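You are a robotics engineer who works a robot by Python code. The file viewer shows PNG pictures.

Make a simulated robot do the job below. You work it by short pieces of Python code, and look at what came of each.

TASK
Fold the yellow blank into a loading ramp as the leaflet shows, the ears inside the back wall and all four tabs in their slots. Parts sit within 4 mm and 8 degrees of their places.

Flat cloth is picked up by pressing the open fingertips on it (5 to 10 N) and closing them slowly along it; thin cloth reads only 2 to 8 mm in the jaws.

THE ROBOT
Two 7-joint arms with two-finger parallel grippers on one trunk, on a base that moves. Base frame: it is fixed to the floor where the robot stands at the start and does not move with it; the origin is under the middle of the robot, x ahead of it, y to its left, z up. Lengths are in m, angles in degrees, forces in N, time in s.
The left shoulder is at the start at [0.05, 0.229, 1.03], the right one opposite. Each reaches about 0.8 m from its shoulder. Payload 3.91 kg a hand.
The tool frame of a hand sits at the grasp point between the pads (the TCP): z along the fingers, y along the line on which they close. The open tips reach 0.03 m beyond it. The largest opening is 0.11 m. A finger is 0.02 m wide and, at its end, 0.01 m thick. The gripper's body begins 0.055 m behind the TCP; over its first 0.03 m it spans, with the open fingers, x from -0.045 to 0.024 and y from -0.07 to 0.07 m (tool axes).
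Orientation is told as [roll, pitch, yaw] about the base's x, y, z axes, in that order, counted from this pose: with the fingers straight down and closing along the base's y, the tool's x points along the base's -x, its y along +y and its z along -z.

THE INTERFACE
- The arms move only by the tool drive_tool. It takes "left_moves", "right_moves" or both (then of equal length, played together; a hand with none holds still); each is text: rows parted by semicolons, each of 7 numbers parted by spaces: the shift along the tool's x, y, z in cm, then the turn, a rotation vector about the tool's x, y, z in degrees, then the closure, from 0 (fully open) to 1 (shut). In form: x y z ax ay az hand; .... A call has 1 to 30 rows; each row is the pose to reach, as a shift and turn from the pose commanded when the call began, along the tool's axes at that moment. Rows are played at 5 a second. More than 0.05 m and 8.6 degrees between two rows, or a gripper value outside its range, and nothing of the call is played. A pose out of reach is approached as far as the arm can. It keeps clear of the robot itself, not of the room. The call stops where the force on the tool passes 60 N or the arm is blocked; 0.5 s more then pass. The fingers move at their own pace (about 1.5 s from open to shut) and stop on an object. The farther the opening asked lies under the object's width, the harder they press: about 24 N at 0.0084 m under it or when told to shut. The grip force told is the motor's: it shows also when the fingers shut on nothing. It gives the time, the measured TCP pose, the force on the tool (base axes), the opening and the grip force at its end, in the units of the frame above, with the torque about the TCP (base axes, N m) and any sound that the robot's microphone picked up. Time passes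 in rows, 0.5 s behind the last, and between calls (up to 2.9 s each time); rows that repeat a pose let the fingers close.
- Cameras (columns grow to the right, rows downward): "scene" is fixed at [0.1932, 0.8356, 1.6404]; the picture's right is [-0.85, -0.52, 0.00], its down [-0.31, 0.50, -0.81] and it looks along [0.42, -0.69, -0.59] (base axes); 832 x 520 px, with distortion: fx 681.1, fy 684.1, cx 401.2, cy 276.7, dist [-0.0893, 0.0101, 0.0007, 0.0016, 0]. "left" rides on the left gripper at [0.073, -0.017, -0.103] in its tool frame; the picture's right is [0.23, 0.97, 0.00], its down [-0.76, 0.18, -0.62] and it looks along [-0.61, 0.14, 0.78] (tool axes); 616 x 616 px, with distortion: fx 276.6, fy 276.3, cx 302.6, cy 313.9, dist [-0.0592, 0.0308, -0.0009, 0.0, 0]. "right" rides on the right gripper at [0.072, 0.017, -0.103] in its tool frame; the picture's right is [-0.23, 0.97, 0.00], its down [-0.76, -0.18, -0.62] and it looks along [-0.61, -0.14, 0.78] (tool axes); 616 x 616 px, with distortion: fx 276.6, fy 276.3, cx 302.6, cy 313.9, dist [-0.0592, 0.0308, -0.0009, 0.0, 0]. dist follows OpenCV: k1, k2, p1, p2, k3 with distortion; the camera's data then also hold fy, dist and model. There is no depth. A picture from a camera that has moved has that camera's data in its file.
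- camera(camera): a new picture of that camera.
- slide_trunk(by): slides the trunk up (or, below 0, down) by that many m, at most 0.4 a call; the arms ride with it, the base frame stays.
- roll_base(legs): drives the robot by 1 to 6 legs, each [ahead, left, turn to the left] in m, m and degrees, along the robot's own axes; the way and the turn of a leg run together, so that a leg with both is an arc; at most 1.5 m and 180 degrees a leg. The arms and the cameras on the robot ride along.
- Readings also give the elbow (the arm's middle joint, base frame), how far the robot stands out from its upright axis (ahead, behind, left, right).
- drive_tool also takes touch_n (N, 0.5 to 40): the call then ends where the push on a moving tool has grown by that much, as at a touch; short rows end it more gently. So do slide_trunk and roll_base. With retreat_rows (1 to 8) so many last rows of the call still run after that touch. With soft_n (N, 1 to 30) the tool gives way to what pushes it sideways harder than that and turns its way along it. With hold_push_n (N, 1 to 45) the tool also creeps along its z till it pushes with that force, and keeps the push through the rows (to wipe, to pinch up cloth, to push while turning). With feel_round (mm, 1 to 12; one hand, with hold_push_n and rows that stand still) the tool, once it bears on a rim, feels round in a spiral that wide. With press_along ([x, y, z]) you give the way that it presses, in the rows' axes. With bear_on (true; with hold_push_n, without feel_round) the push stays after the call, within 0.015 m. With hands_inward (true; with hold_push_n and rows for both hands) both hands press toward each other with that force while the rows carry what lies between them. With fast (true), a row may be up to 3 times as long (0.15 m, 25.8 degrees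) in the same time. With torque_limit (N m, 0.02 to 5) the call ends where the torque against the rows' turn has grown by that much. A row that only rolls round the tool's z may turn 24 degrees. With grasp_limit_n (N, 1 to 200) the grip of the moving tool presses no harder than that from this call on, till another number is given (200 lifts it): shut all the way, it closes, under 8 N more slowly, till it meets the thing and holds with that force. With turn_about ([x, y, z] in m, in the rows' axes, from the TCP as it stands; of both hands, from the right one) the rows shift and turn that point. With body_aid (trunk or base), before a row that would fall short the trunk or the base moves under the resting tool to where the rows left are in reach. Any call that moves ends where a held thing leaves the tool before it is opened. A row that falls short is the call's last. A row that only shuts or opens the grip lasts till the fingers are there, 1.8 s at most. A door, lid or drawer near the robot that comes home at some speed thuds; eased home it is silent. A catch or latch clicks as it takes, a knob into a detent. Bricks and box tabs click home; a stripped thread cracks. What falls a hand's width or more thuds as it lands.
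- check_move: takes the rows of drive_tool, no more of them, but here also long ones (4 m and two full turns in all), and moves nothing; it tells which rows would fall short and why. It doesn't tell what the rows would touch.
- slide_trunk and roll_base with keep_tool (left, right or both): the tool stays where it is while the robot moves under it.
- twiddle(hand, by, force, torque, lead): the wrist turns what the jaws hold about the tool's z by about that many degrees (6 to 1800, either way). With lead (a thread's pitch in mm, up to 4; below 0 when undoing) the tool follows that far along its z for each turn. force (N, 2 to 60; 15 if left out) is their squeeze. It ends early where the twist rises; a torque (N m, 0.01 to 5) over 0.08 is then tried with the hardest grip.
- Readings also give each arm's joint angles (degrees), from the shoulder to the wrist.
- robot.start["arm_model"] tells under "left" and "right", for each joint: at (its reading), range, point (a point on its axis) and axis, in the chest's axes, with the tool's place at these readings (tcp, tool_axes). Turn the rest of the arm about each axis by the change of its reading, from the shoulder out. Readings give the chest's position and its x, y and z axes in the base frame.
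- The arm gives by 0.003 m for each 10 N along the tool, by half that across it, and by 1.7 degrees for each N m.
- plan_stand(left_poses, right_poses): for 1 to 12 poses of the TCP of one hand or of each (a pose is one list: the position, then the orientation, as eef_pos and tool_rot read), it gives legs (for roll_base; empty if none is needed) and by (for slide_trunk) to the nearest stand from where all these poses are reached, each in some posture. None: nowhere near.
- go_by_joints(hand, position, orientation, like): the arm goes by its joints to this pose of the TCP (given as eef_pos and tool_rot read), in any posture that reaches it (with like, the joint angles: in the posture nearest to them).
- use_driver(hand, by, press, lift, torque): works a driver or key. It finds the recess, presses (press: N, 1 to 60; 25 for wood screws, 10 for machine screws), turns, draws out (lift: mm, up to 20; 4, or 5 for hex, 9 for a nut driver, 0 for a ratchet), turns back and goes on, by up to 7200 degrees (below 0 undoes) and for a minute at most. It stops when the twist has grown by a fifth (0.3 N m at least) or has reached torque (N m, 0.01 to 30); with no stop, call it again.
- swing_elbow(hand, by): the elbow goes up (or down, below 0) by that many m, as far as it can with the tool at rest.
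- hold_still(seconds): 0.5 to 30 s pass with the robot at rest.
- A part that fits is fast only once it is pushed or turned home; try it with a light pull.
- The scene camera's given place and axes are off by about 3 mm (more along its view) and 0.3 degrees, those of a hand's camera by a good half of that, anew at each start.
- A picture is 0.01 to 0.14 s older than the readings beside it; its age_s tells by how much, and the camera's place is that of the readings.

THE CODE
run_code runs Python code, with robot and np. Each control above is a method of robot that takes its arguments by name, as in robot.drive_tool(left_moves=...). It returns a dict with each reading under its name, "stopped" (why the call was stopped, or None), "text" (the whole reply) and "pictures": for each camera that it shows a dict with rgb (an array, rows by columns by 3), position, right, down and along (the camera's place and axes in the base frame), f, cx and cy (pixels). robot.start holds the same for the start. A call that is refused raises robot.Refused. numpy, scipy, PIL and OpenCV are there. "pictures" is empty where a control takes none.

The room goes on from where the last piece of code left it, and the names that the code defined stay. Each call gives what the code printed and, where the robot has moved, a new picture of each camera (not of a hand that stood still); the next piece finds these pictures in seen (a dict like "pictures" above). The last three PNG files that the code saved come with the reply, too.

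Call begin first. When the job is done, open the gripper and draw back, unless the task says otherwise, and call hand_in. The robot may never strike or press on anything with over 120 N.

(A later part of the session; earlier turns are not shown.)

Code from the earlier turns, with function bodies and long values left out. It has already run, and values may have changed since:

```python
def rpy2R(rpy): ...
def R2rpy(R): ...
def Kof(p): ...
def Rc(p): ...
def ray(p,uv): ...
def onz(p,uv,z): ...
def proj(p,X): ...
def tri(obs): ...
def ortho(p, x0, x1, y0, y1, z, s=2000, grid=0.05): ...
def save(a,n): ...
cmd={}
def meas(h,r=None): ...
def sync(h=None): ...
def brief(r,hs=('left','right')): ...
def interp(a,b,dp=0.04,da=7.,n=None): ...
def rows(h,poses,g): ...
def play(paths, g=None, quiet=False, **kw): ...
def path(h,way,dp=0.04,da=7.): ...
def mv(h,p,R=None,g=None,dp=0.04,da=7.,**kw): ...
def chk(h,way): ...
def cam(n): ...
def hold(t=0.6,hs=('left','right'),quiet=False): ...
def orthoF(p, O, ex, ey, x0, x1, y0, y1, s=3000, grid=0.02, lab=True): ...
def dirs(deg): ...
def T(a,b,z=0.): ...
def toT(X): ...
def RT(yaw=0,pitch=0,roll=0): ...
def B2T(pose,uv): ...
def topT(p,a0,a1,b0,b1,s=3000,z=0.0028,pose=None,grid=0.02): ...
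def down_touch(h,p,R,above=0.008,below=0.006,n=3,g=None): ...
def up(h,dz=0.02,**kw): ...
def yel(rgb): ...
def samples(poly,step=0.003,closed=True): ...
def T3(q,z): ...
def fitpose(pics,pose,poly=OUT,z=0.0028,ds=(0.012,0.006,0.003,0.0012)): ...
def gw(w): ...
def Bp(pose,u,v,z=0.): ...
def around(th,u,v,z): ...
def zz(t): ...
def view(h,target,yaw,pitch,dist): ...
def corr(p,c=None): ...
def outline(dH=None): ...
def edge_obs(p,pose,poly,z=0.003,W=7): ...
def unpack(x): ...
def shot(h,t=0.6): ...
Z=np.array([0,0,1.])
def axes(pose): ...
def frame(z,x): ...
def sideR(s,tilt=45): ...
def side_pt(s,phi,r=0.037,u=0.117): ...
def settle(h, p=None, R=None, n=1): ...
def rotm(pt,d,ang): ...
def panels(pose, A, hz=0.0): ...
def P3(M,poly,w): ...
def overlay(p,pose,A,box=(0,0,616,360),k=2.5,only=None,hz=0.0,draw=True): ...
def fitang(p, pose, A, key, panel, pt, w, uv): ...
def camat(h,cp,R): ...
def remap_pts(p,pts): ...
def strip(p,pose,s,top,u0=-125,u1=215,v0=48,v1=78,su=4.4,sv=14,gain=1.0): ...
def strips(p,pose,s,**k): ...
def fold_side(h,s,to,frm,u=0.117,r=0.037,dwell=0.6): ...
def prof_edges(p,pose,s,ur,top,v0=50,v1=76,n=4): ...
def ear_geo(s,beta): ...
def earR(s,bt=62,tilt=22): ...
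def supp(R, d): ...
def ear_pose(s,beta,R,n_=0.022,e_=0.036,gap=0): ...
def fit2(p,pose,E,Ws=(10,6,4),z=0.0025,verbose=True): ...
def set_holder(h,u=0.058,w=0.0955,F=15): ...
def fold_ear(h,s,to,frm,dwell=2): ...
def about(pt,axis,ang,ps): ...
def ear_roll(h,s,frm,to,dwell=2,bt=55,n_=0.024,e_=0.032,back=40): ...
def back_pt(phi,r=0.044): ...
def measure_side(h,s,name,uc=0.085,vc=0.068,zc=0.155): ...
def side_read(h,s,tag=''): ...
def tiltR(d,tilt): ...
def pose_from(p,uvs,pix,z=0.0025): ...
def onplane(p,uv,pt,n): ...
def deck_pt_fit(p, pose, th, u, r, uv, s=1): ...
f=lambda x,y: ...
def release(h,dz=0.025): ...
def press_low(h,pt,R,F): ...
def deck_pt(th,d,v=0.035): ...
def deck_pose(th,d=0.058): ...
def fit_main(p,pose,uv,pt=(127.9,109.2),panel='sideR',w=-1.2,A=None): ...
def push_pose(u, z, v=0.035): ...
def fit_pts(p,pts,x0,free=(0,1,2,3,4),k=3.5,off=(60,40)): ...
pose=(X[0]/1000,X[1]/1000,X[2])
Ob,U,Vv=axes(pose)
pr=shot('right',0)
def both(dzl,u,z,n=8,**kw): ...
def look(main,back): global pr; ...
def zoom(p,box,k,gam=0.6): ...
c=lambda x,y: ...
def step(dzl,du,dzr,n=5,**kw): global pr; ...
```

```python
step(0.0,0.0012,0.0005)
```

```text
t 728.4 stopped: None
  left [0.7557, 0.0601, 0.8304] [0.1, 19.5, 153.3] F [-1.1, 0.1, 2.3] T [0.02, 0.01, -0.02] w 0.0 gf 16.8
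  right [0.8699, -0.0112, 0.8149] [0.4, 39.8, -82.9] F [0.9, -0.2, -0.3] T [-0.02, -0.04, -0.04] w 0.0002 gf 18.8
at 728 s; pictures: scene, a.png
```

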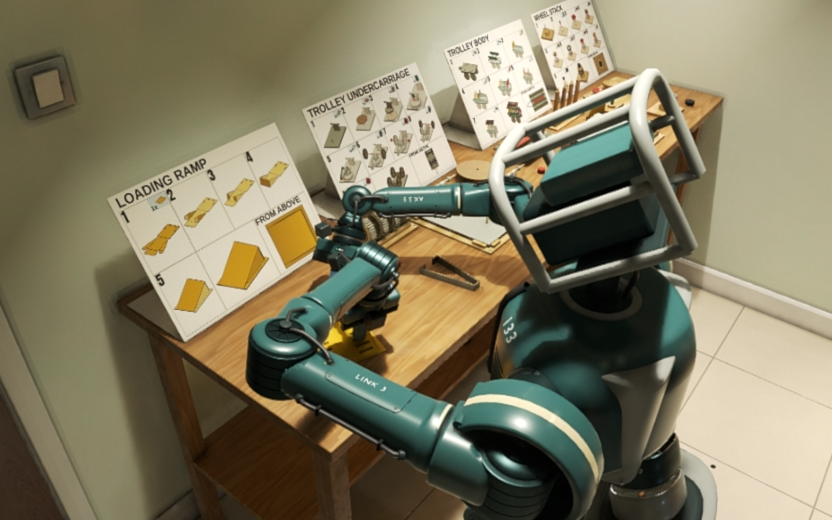

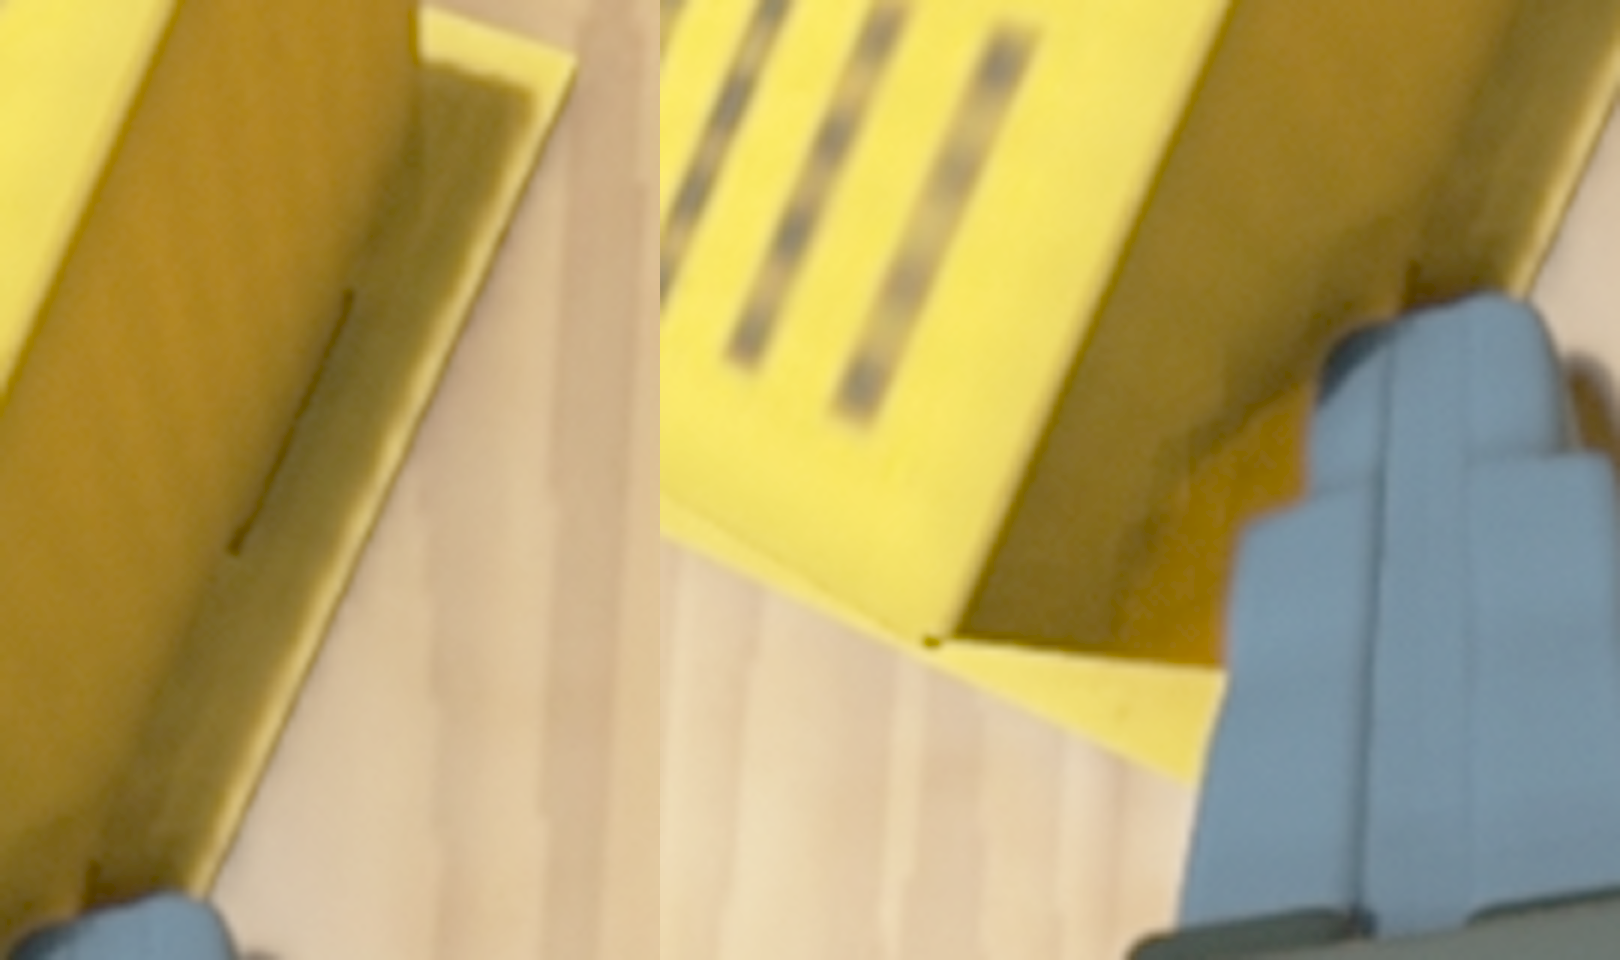

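```python
import inspect
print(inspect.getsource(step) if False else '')
r=robot.hold_still(seconds=0.5)
print(r['text'])
pr=shot('right'); pl=shot('left')
save(pr['rgb'],'a.png'); save(pl['rgb'],'b.png')
```

```text
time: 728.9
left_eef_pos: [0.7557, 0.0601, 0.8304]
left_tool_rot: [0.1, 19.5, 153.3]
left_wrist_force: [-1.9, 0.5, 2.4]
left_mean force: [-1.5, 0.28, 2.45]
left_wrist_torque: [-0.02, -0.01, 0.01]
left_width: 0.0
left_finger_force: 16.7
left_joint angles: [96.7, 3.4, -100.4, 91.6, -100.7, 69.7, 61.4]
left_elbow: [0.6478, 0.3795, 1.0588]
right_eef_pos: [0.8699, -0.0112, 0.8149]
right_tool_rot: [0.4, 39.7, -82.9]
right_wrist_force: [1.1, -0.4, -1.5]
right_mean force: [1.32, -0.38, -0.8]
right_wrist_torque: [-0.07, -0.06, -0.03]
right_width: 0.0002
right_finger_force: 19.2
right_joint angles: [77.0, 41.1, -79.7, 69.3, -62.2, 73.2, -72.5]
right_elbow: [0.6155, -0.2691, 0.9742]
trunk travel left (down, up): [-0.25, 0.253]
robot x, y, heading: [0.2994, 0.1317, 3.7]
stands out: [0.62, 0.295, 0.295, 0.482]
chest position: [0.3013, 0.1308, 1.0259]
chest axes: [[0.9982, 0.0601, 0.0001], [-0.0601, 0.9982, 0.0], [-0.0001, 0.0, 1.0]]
at 730 s; pictures: scene, a.png, b.png
```

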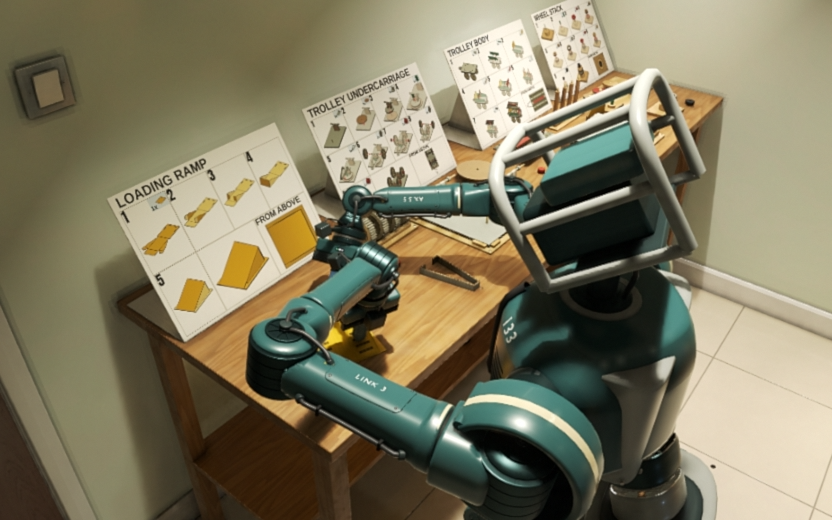

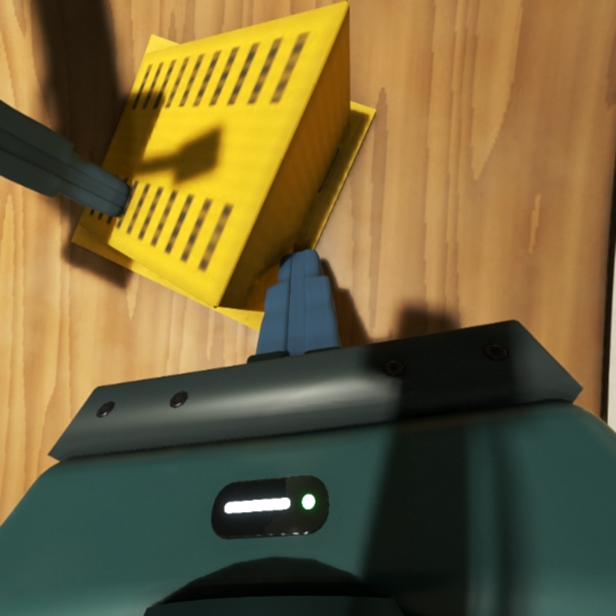

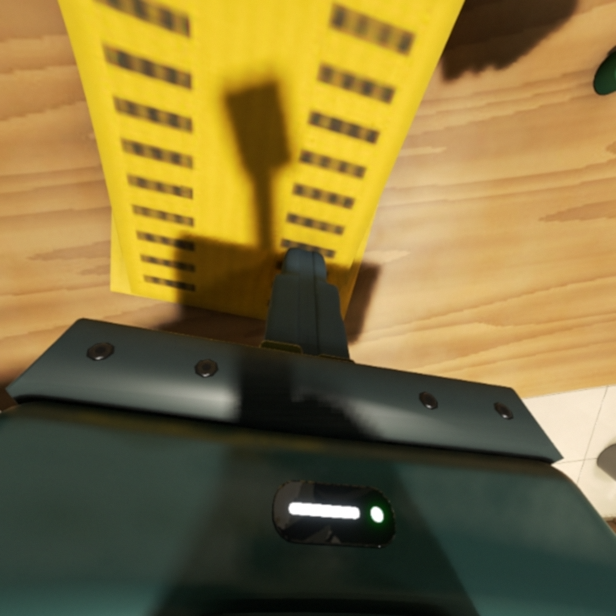

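```python
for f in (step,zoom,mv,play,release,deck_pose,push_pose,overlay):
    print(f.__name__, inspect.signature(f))
z=zoom(pr,(200,80,400,340),4,0.6)
print(type(z))
try:
    save(z,'a.png')
except Exception as e: print(e)
print(pose, cmd)
```

```text
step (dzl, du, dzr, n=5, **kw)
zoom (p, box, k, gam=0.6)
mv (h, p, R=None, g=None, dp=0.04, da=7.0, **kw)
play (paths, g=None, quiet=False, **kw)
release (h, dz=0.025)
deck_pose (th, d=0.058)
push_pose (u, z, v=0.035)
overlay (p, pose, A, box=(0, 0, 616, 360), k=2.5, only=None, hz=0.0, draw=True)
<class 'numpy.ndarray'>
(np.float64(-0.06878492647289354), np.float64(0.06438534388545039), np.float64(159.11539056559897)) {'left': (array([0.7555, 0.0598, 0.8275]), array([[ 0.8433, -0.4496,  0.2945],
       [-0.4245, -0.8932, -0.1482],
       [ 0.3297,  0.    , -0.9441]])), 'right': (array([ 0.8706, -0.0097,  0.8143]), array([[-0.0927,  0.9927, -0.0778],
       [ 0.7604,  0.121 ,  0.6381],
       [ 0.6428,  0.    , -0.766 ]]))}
at 730 s; pictures: a.png
```

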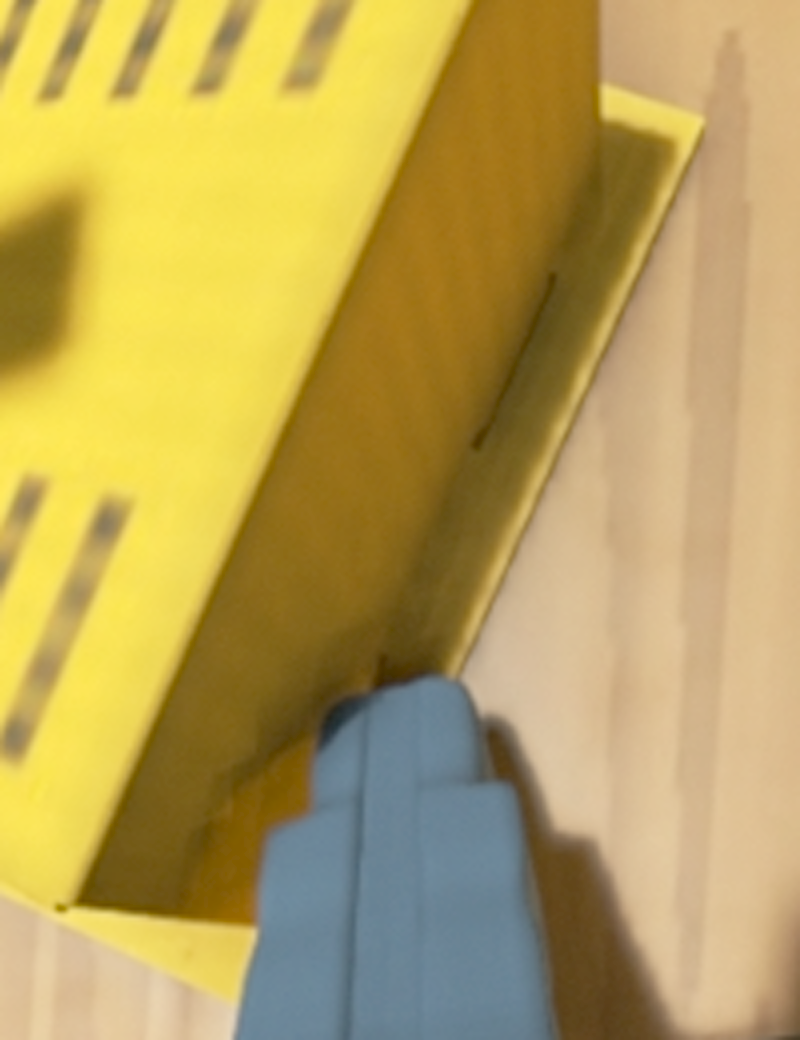

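```python
step(0.0015,0.0002,0.0015)
r=robot.hold_still(seconds=0.5)
print(r['left_mean force'],r['right_mean force'],r['left_eef_pos'],r['right_eef_pos'])
```

```text
t 732.4 stopped: None
  left [0.7561, 0.0589, 0.8294] [0.2, 19.5, 153.4] F [-1.6, 0.4, 3.2] T [-0.04, -0.05, -0.01] w 0.0 gf 17.0
  right [0.8696, -0.011, 0.8139] [0.4, 39.7, -82.9] F [3.0, -1.0, -1.1] T [-0.03, -0.04, -0.04] w 0.0002 gf 19.1
[-1.7, 0.03, 3.7] [1.63, -1.17, -1.68] [0.7561, 0.0589, 0.8294] [0.8696, -0.011, 0.8139]
at 733 s; pictures: scene, a.png
```

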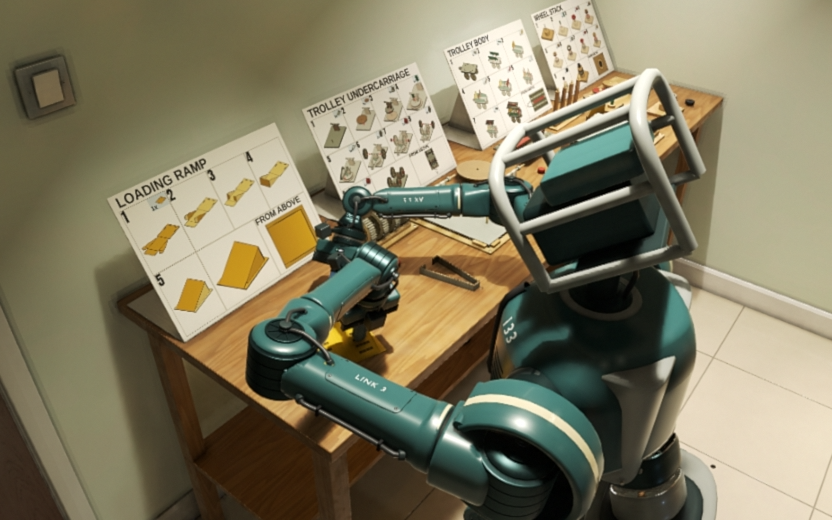

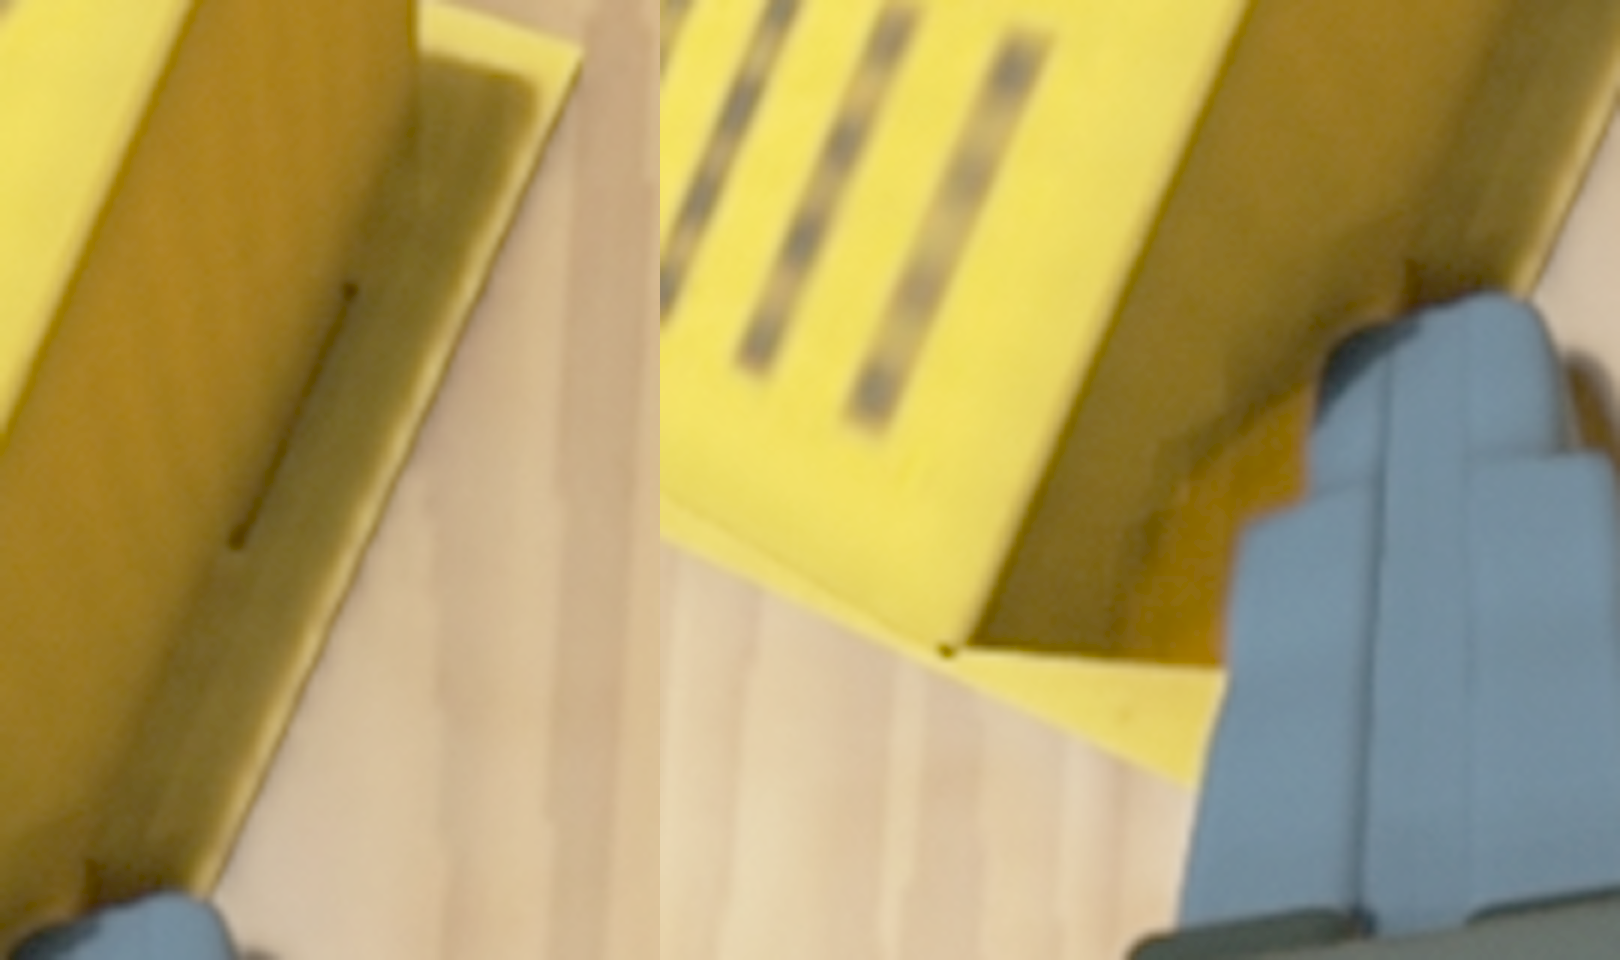

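```python
for i in range(2):
    step(0.0015,0.0,0.0)
    r=robot.hold_still(seconds=0.5)
    print(r['left_mean force'],r['right_mean force'],r['left_eef_pos'],r['right_eef_pos'], [l for l in r['text'].split('\n') if 'sound' in l or 'click' in l])
```

```text
>> heard: click, click
t 735.2 stopped: None
  left [0.7561, 0.0589, 0.8292] [0.2, 19.5, 153.3] F [-1.7, 0.1, 6.3] T [-0.03, -0.04, -0.02] w 0.0 gf 16.8
  right [0.8695, -0.011, 0.8138] [0.4, 39.7, -82.8] F [1.3, -1.3, -2.1] T [-0.04, -0.09, -0.03] w 0.0002 gf 19.5
[-2.1, 0.31, 6.26] [2.21, -1.04, -2.06] [0.7561, 0.059, 0.8292] [0.8695, -0.011, 0.8138] []
t 738.0 stopped: None
  left [0.7561, 0.059, 0.8291] [0.2, 19.6, 153.3] F [-2.9, 1.1, 7.6] T [-0.04, -0.04, -0.02] w 0.0 gf 17.7
  right [0.8695, -0.011, 0.8138] [0.4, 39.7, -82.8] F [1.9, -0.8, -2.2] T [-0.06, -0.07, -0.03] w 0.0002 gf 19.1
[-2.51, 0.07, 7.97] [2.57, -0.89, -2.19] [0.7561, 0.059, 0.829] [0.8695, -0.011, 0.8138] []
at 739 s; pictures: scene, a.png
```

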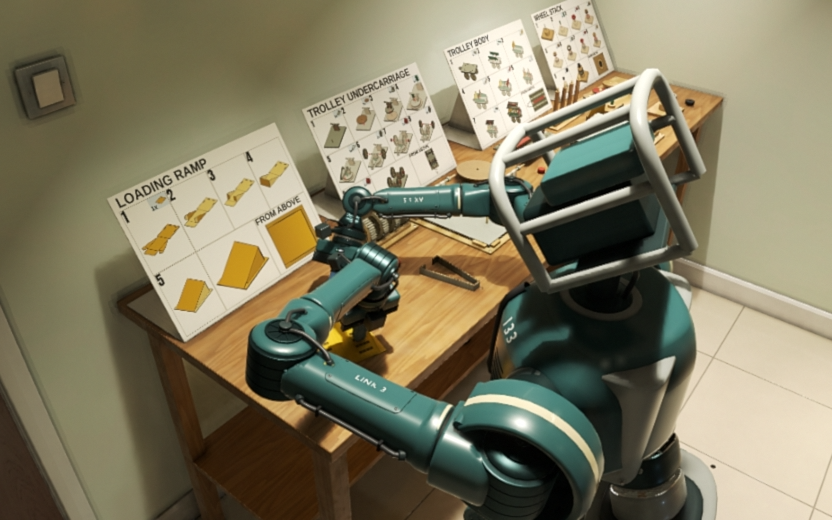

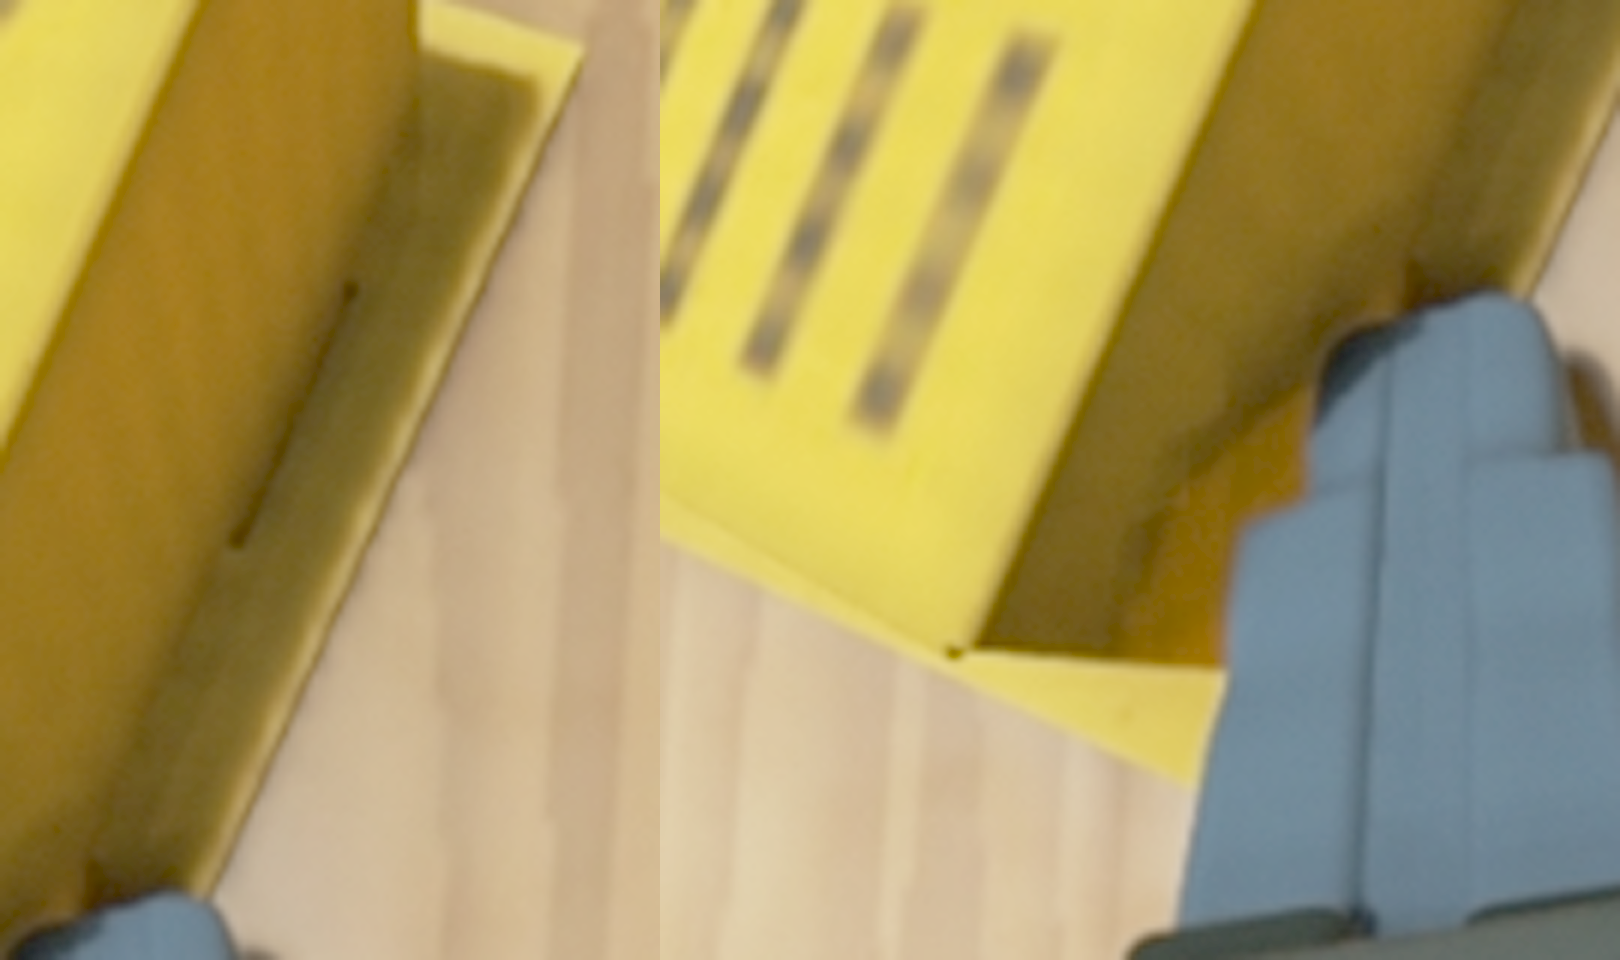

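```python
for i in range(2):
    step(0.0015,0.0,0.0)
    r=robot.hold_still(seconds=0.5)
    print(r['left_mean force'],r['right_mean force'],r['left_eef_pos'],r['right_eef_pos'], [l for l in r['text'].split('\n') if 'heard' in l or 'click' in l])
```

```text
t 740.9 stopped: None
  left [0.7561, 0.059, 0.8288] [0.3, 19.9, 153.4] F [-2.9, 1.6, 11.8] T [-0.07, -0.13, -0.02] w 0.0 gf 16.9
  right [0.8693, -0.0109, 0.8139] [0.5, 39.5, -82.7] F [2.3, -1.2, -1.9] T [-0.1, -0.12, -0.05] w 0.0002 gf 18.4
[-3.0, 1.13, 11.41] [2.36, -0.67, -2.17] [0.7562, 0.059, 0.8288] [0.8693, -0.0109, 0.814] []
>> heard: click, click
t 743.7 stopped: None
  left [0.7554, 0.0592, 0.8283] [0.2, 20.1, 153.5] F [-1.9, 1.7, 13.5] T [-0.05, -0.18, -0.01] w 0.0 gf 16.7
  right [0.8693, -0.0109, 0.814] [0.5, 39.5, -82.7] F [1.8, -1.2, -2.2] T [-0.05, -0.06, -0.04] w 0.0002 gf 18.5
[-1.84, 2.48, 13.7] [2.08, -1.09, -2.64] [0.7554, 0.0592, 0.8283] [0.8693, -0.0109, 0.814] []
at 744 s; pictures: scene, a.png
```

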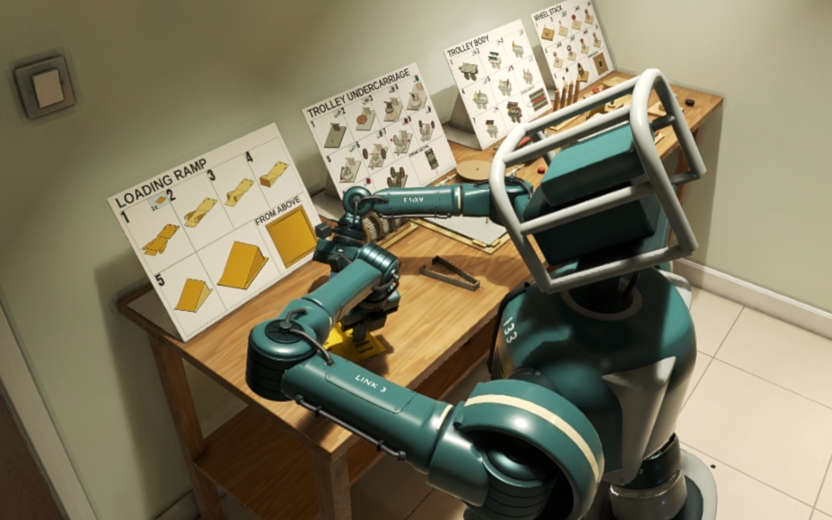

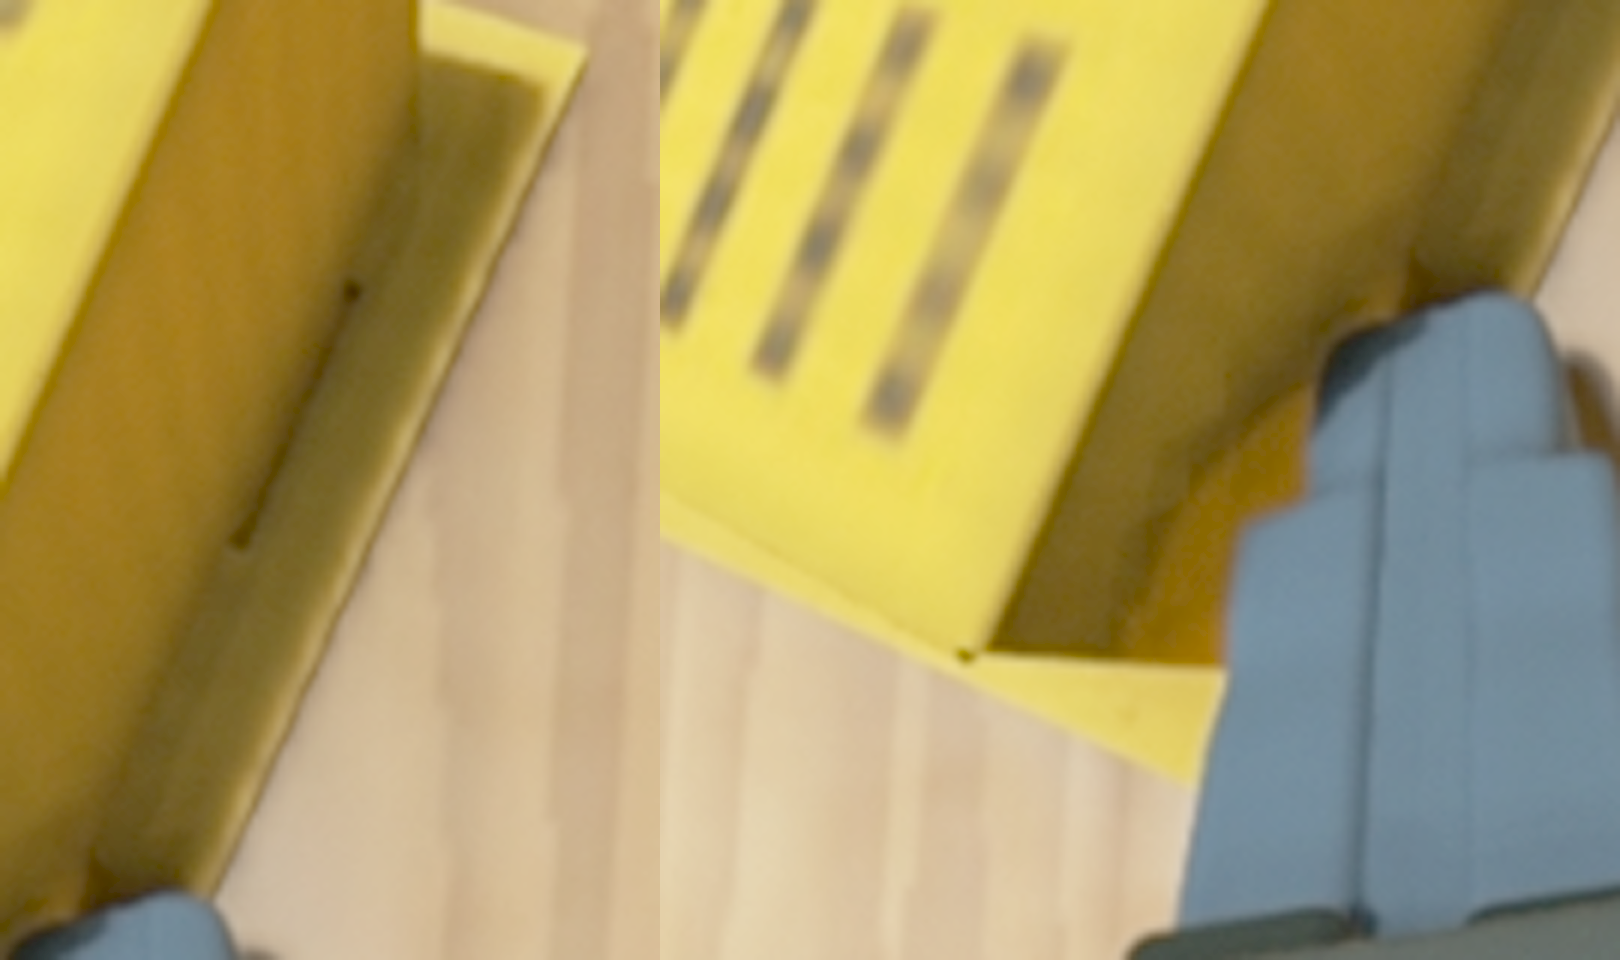

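```python
Ob,U,Vv=axes(pose)
p,R=cmd['right']
r=mv('right',p-U*0.006+np.array([0,0,0.002]),R,dp=0.002)
print([l for l in r['text'].split('\n') if 'heard' in l])
p,R=cmd['right']
r=mv('right',p-U*0.012+np.array([0,0,0.012]),R,dp=0.006)
print([l for l in r['text'].split('\n') if 'heard' in l])
pr=shot('right')
save(zoom(pr,(170,80,400,340),4,0.6),'a.png')
```

```text
t 745.6 stopped: None
  right [0.8743, -0.0117, 0.8164] [0.4, 39.8, -82.7] F [-0.5, -0.7, 0.2] T [0.01, -0.01, 0.0] w 0.0002 gf 18.9
  >> right joints allow a turn about the tool's z of: [270.0, -100.0]
[]
t 746.7 stopped: None
  right [0.8844, -0.0181, 0.8289] [0.2, 39.7, -82.7] F [-0.9, 0.1, -0.4] T [-0.02, -0.01, 0.02] w 0.0002 gf 19.3
  >> right joints allow a turn about the tool's z of: [270.0, -100.0]
[]
at 747 s; pictures: scene, right, a.png
```

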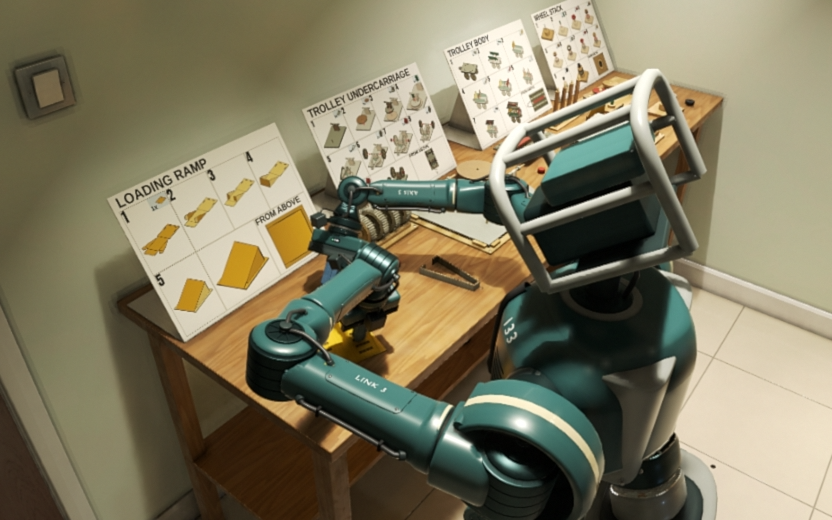

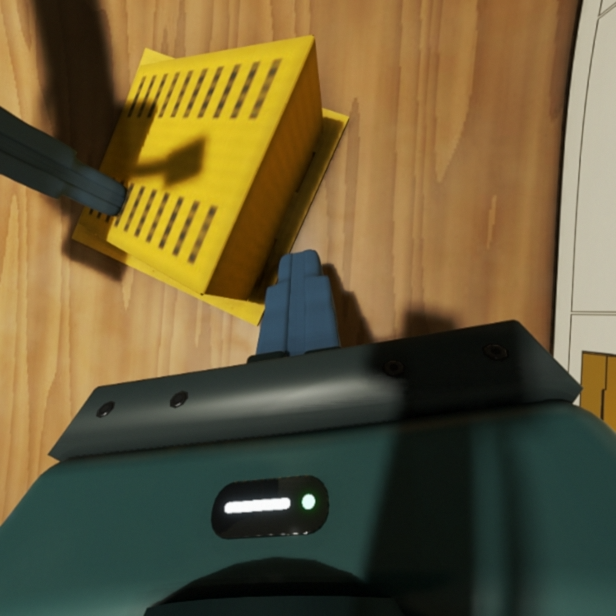

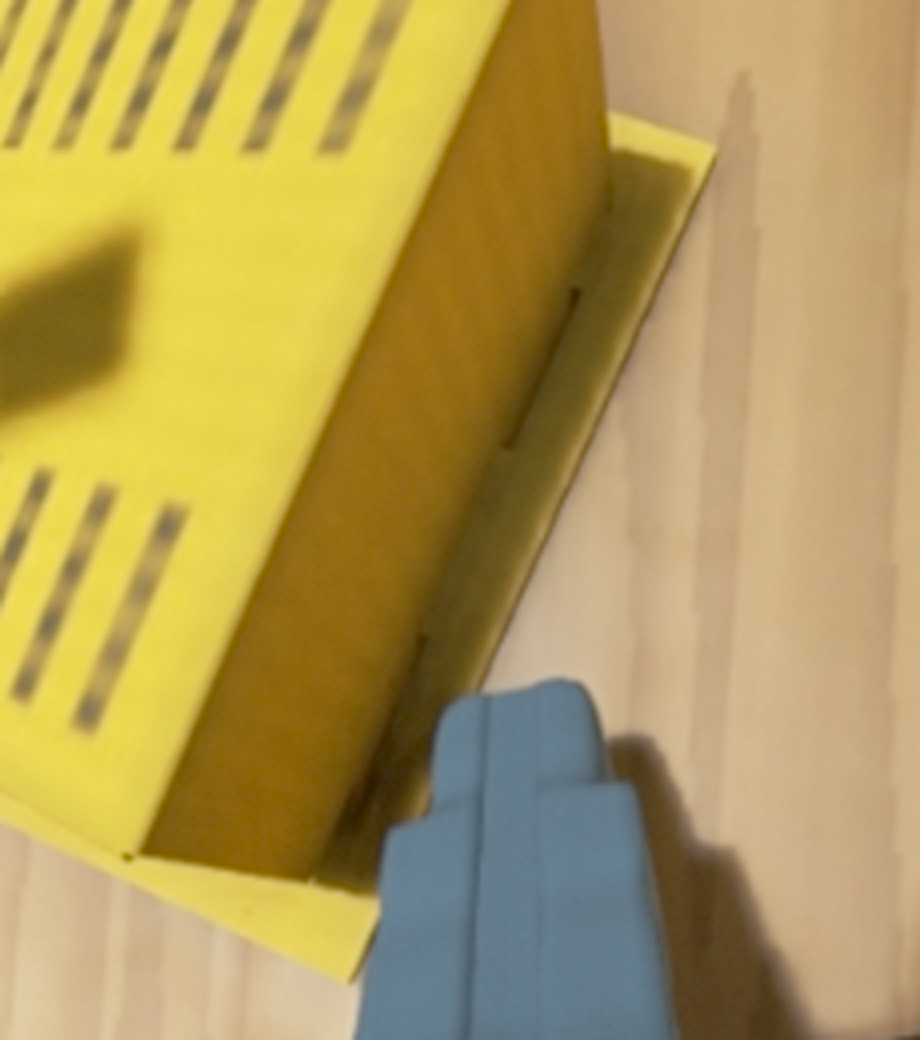

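```python
p0=shot('right')
for dz in (0.005,0.005,0.004):
    p,R=cmd['left']
    r=mv('left',p+np.array([0,0,dz]),R,dp=0.001)
    print([l for l in r['text'].split('\n') if 'heard' in l])
r=robot.hold_still(seconds=1.0)
print(r['left_mean force'],r['left_eef_pos'],[l for l in r['text'].split('\n') if 'heard' in l])
pr=shot('right')
save(np.hstack([zoom(p0,(60,20,380,340),3,0.6),zoom(pr,(60,20,380,340),3,0.6)]),'a.png')
```

```text
t 748.9 stopped: None
  left [0.7557, 0.059, 0.8284] [0.2, 19.8, 153.4] F [-0.4, 1.0, 5.5] T [-0.05, -0.13, 0.0] w 0.0 gf 16.9
  >> left joints allow a turn about the tool's z of: [230.0, -140.0]
[]
t 750.2 stopped: None
  left [0.7565, 0.0611, 0.8309] [0.1, 19.4, 153.3] F [-0.1, 0.3, -0.1] T [0.0, 0.03, 0.0] w 0.0 gf 16.9
  >> left joints allow a turn about the tool's z of: [230.0, -110.0]
[]
t 751.4 stopped: None
  left [0.7569, 0.0593, 0.8348] [0.1, 19.4, 153.4] F [0.9, 0.2, 0.1] T [0.02, 0.03, -0.02] w 0.0 gf 17.0
  >> left joints allow a turn about the tool's z of: [230.0, -110.0]
[]
[-0.04, 0.05, -0.1] [0.7569, 0.0593, 0.8347] []
at 753 s; pictures: scene, left, a.png
```

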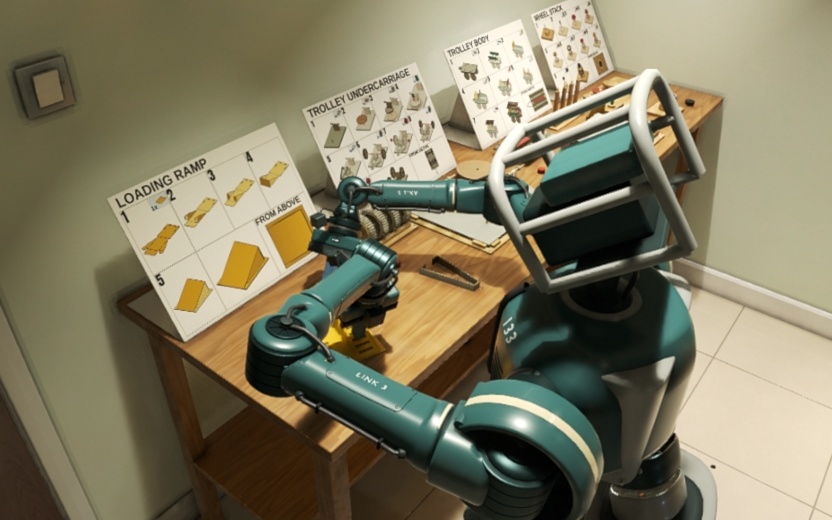

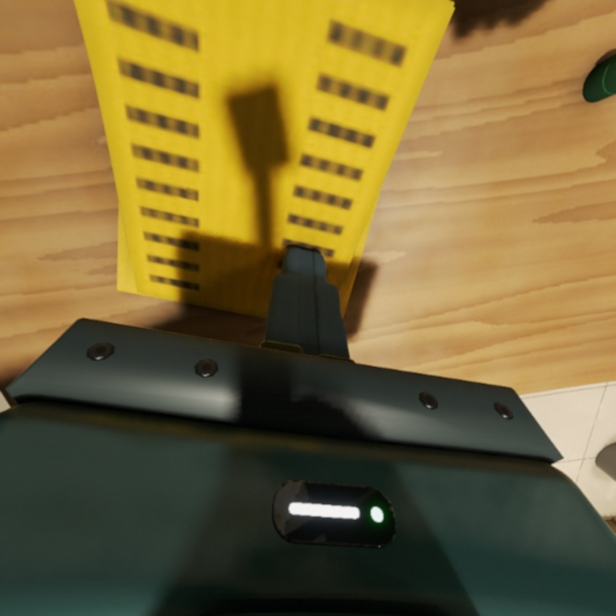

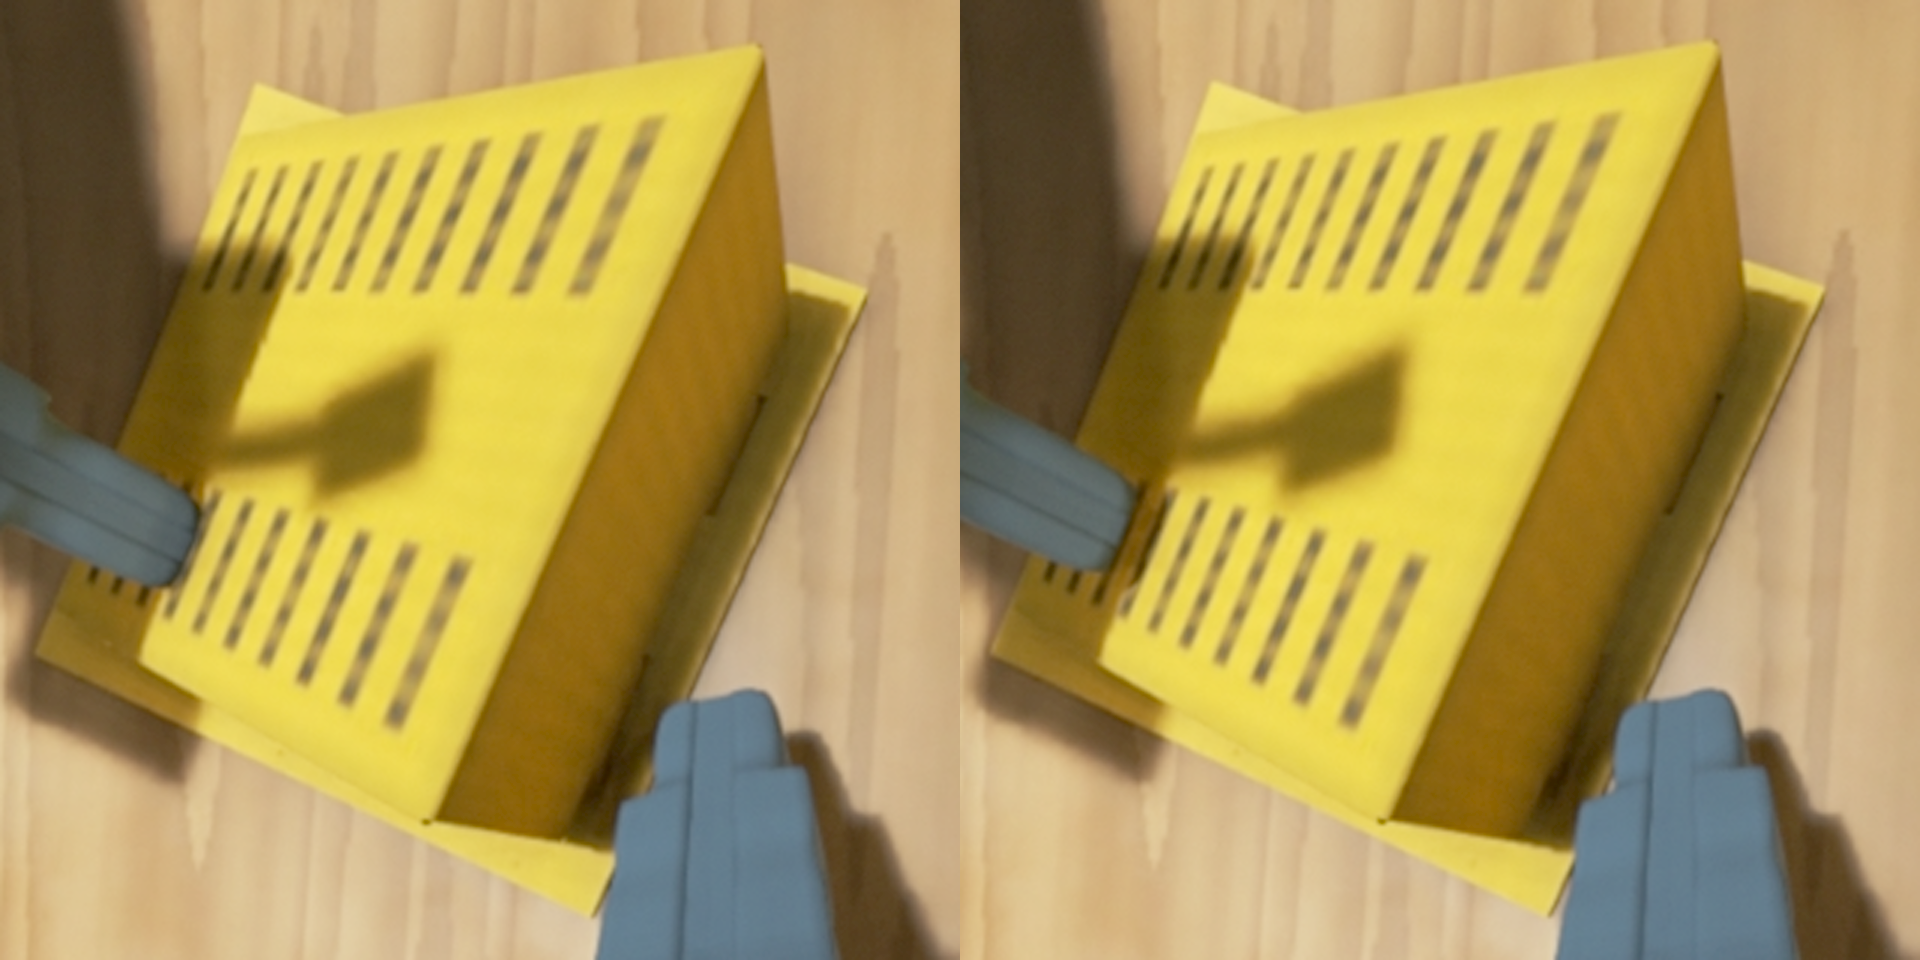

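```python
pl_,Rl_=cmd['left']; pr_,Rr_=cmd['right']
r=mv('left',pl_+np.array([0,0,0.03]),Rl_,dp=0.01)
r=mv('left',pl_+np.array([-0.03,0.07,0.12]),Rl_,dp=0.025)
r=mv('right',pr_+np.array([0,-0.01,0.08]),Rr_,dp=0.02)
print(Ob,U,Vv)
```

```text
t 753.9 stopped: None
  left [0.7558, 0.0603, 0.8657] [0.2, 19.4, 153.4] F [-2.1, 0.1, 0.6] T [0.0, 0.01, 0.04] w 0.0 gf 16.9
  >> left joints allow a turn about the tool's z of: [230.0, -110.0]
t 755.4 stopped: None
  left [0.7261, 0.1293, 0.9543] [0.2, 19.4, 153.4] F [0.0, 0.3, 1.0] T [-0.02, 0.04, 0.01] w 0.0 gf 17.5
  >> left joints allow a turn about the tool's z of: [230.0, -110.0]
t 756.9 stopped: None
  right [0.8847, -0.0271, 0.9062] [0.3, 39.9, -82.8] F [1.0, -0.3, 0.6] T [-0.01, 0.0, 0.01] w 0.0002 gf 18.7
  >> right joints allow a turn about the tool's z of: [260.0, -100.0]
[0.748  0.1076 0.7815] [-0.8814  0.4723  0.    ] [-0.4723 -0.8814  0.    ]
at 757 s; pictures: scene, right, left
```

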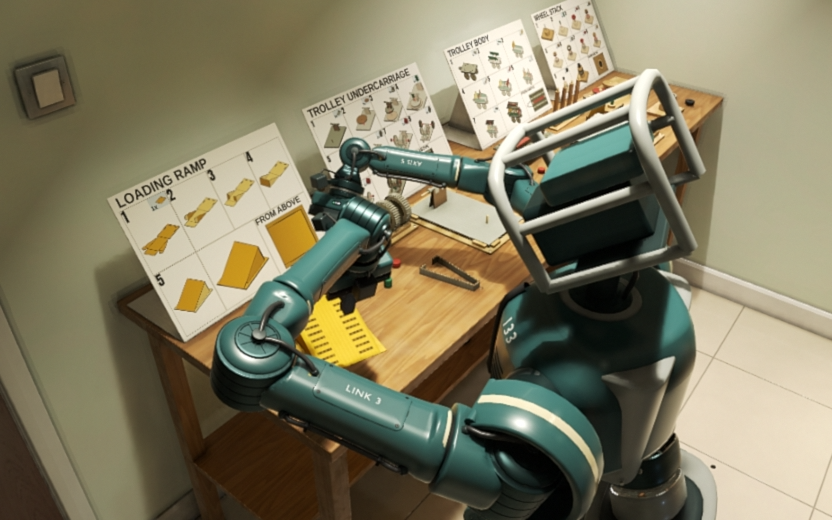

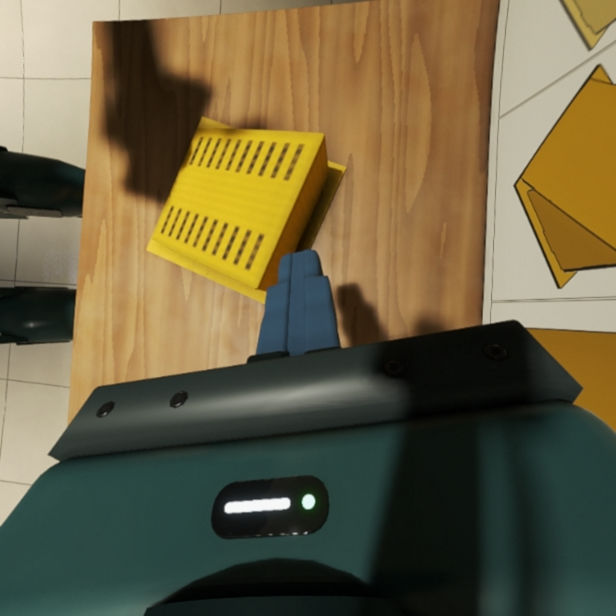

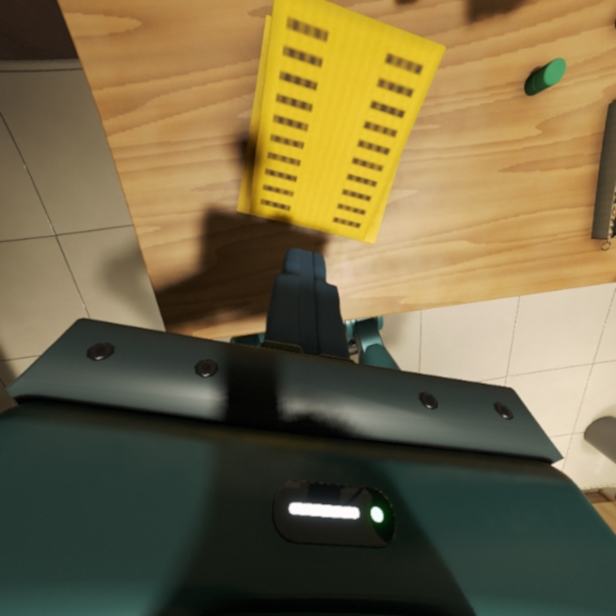

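```python
print(chk('right',[(np.array([0.76,-0.09,0.906]),Rr_),(np.array([0.75,-0.09,0.85]),Rr_)]))
print(chk('left',[(np.array([0.861,0.22,0.95]),Rl_),(np.array([0.861,0.22,0.85]),Rl_)]))
```

```text
every row is in reach
{'stopped': None, 'text': 'every row is in reach', 'every row is in reach': '', 'pictures': {}}
every row is in reach
{'stopped': None, 'text': 'every row is in reach', 'every row is in reach': '', 'pictures': {}}
at 757 s; pictures: scene
```

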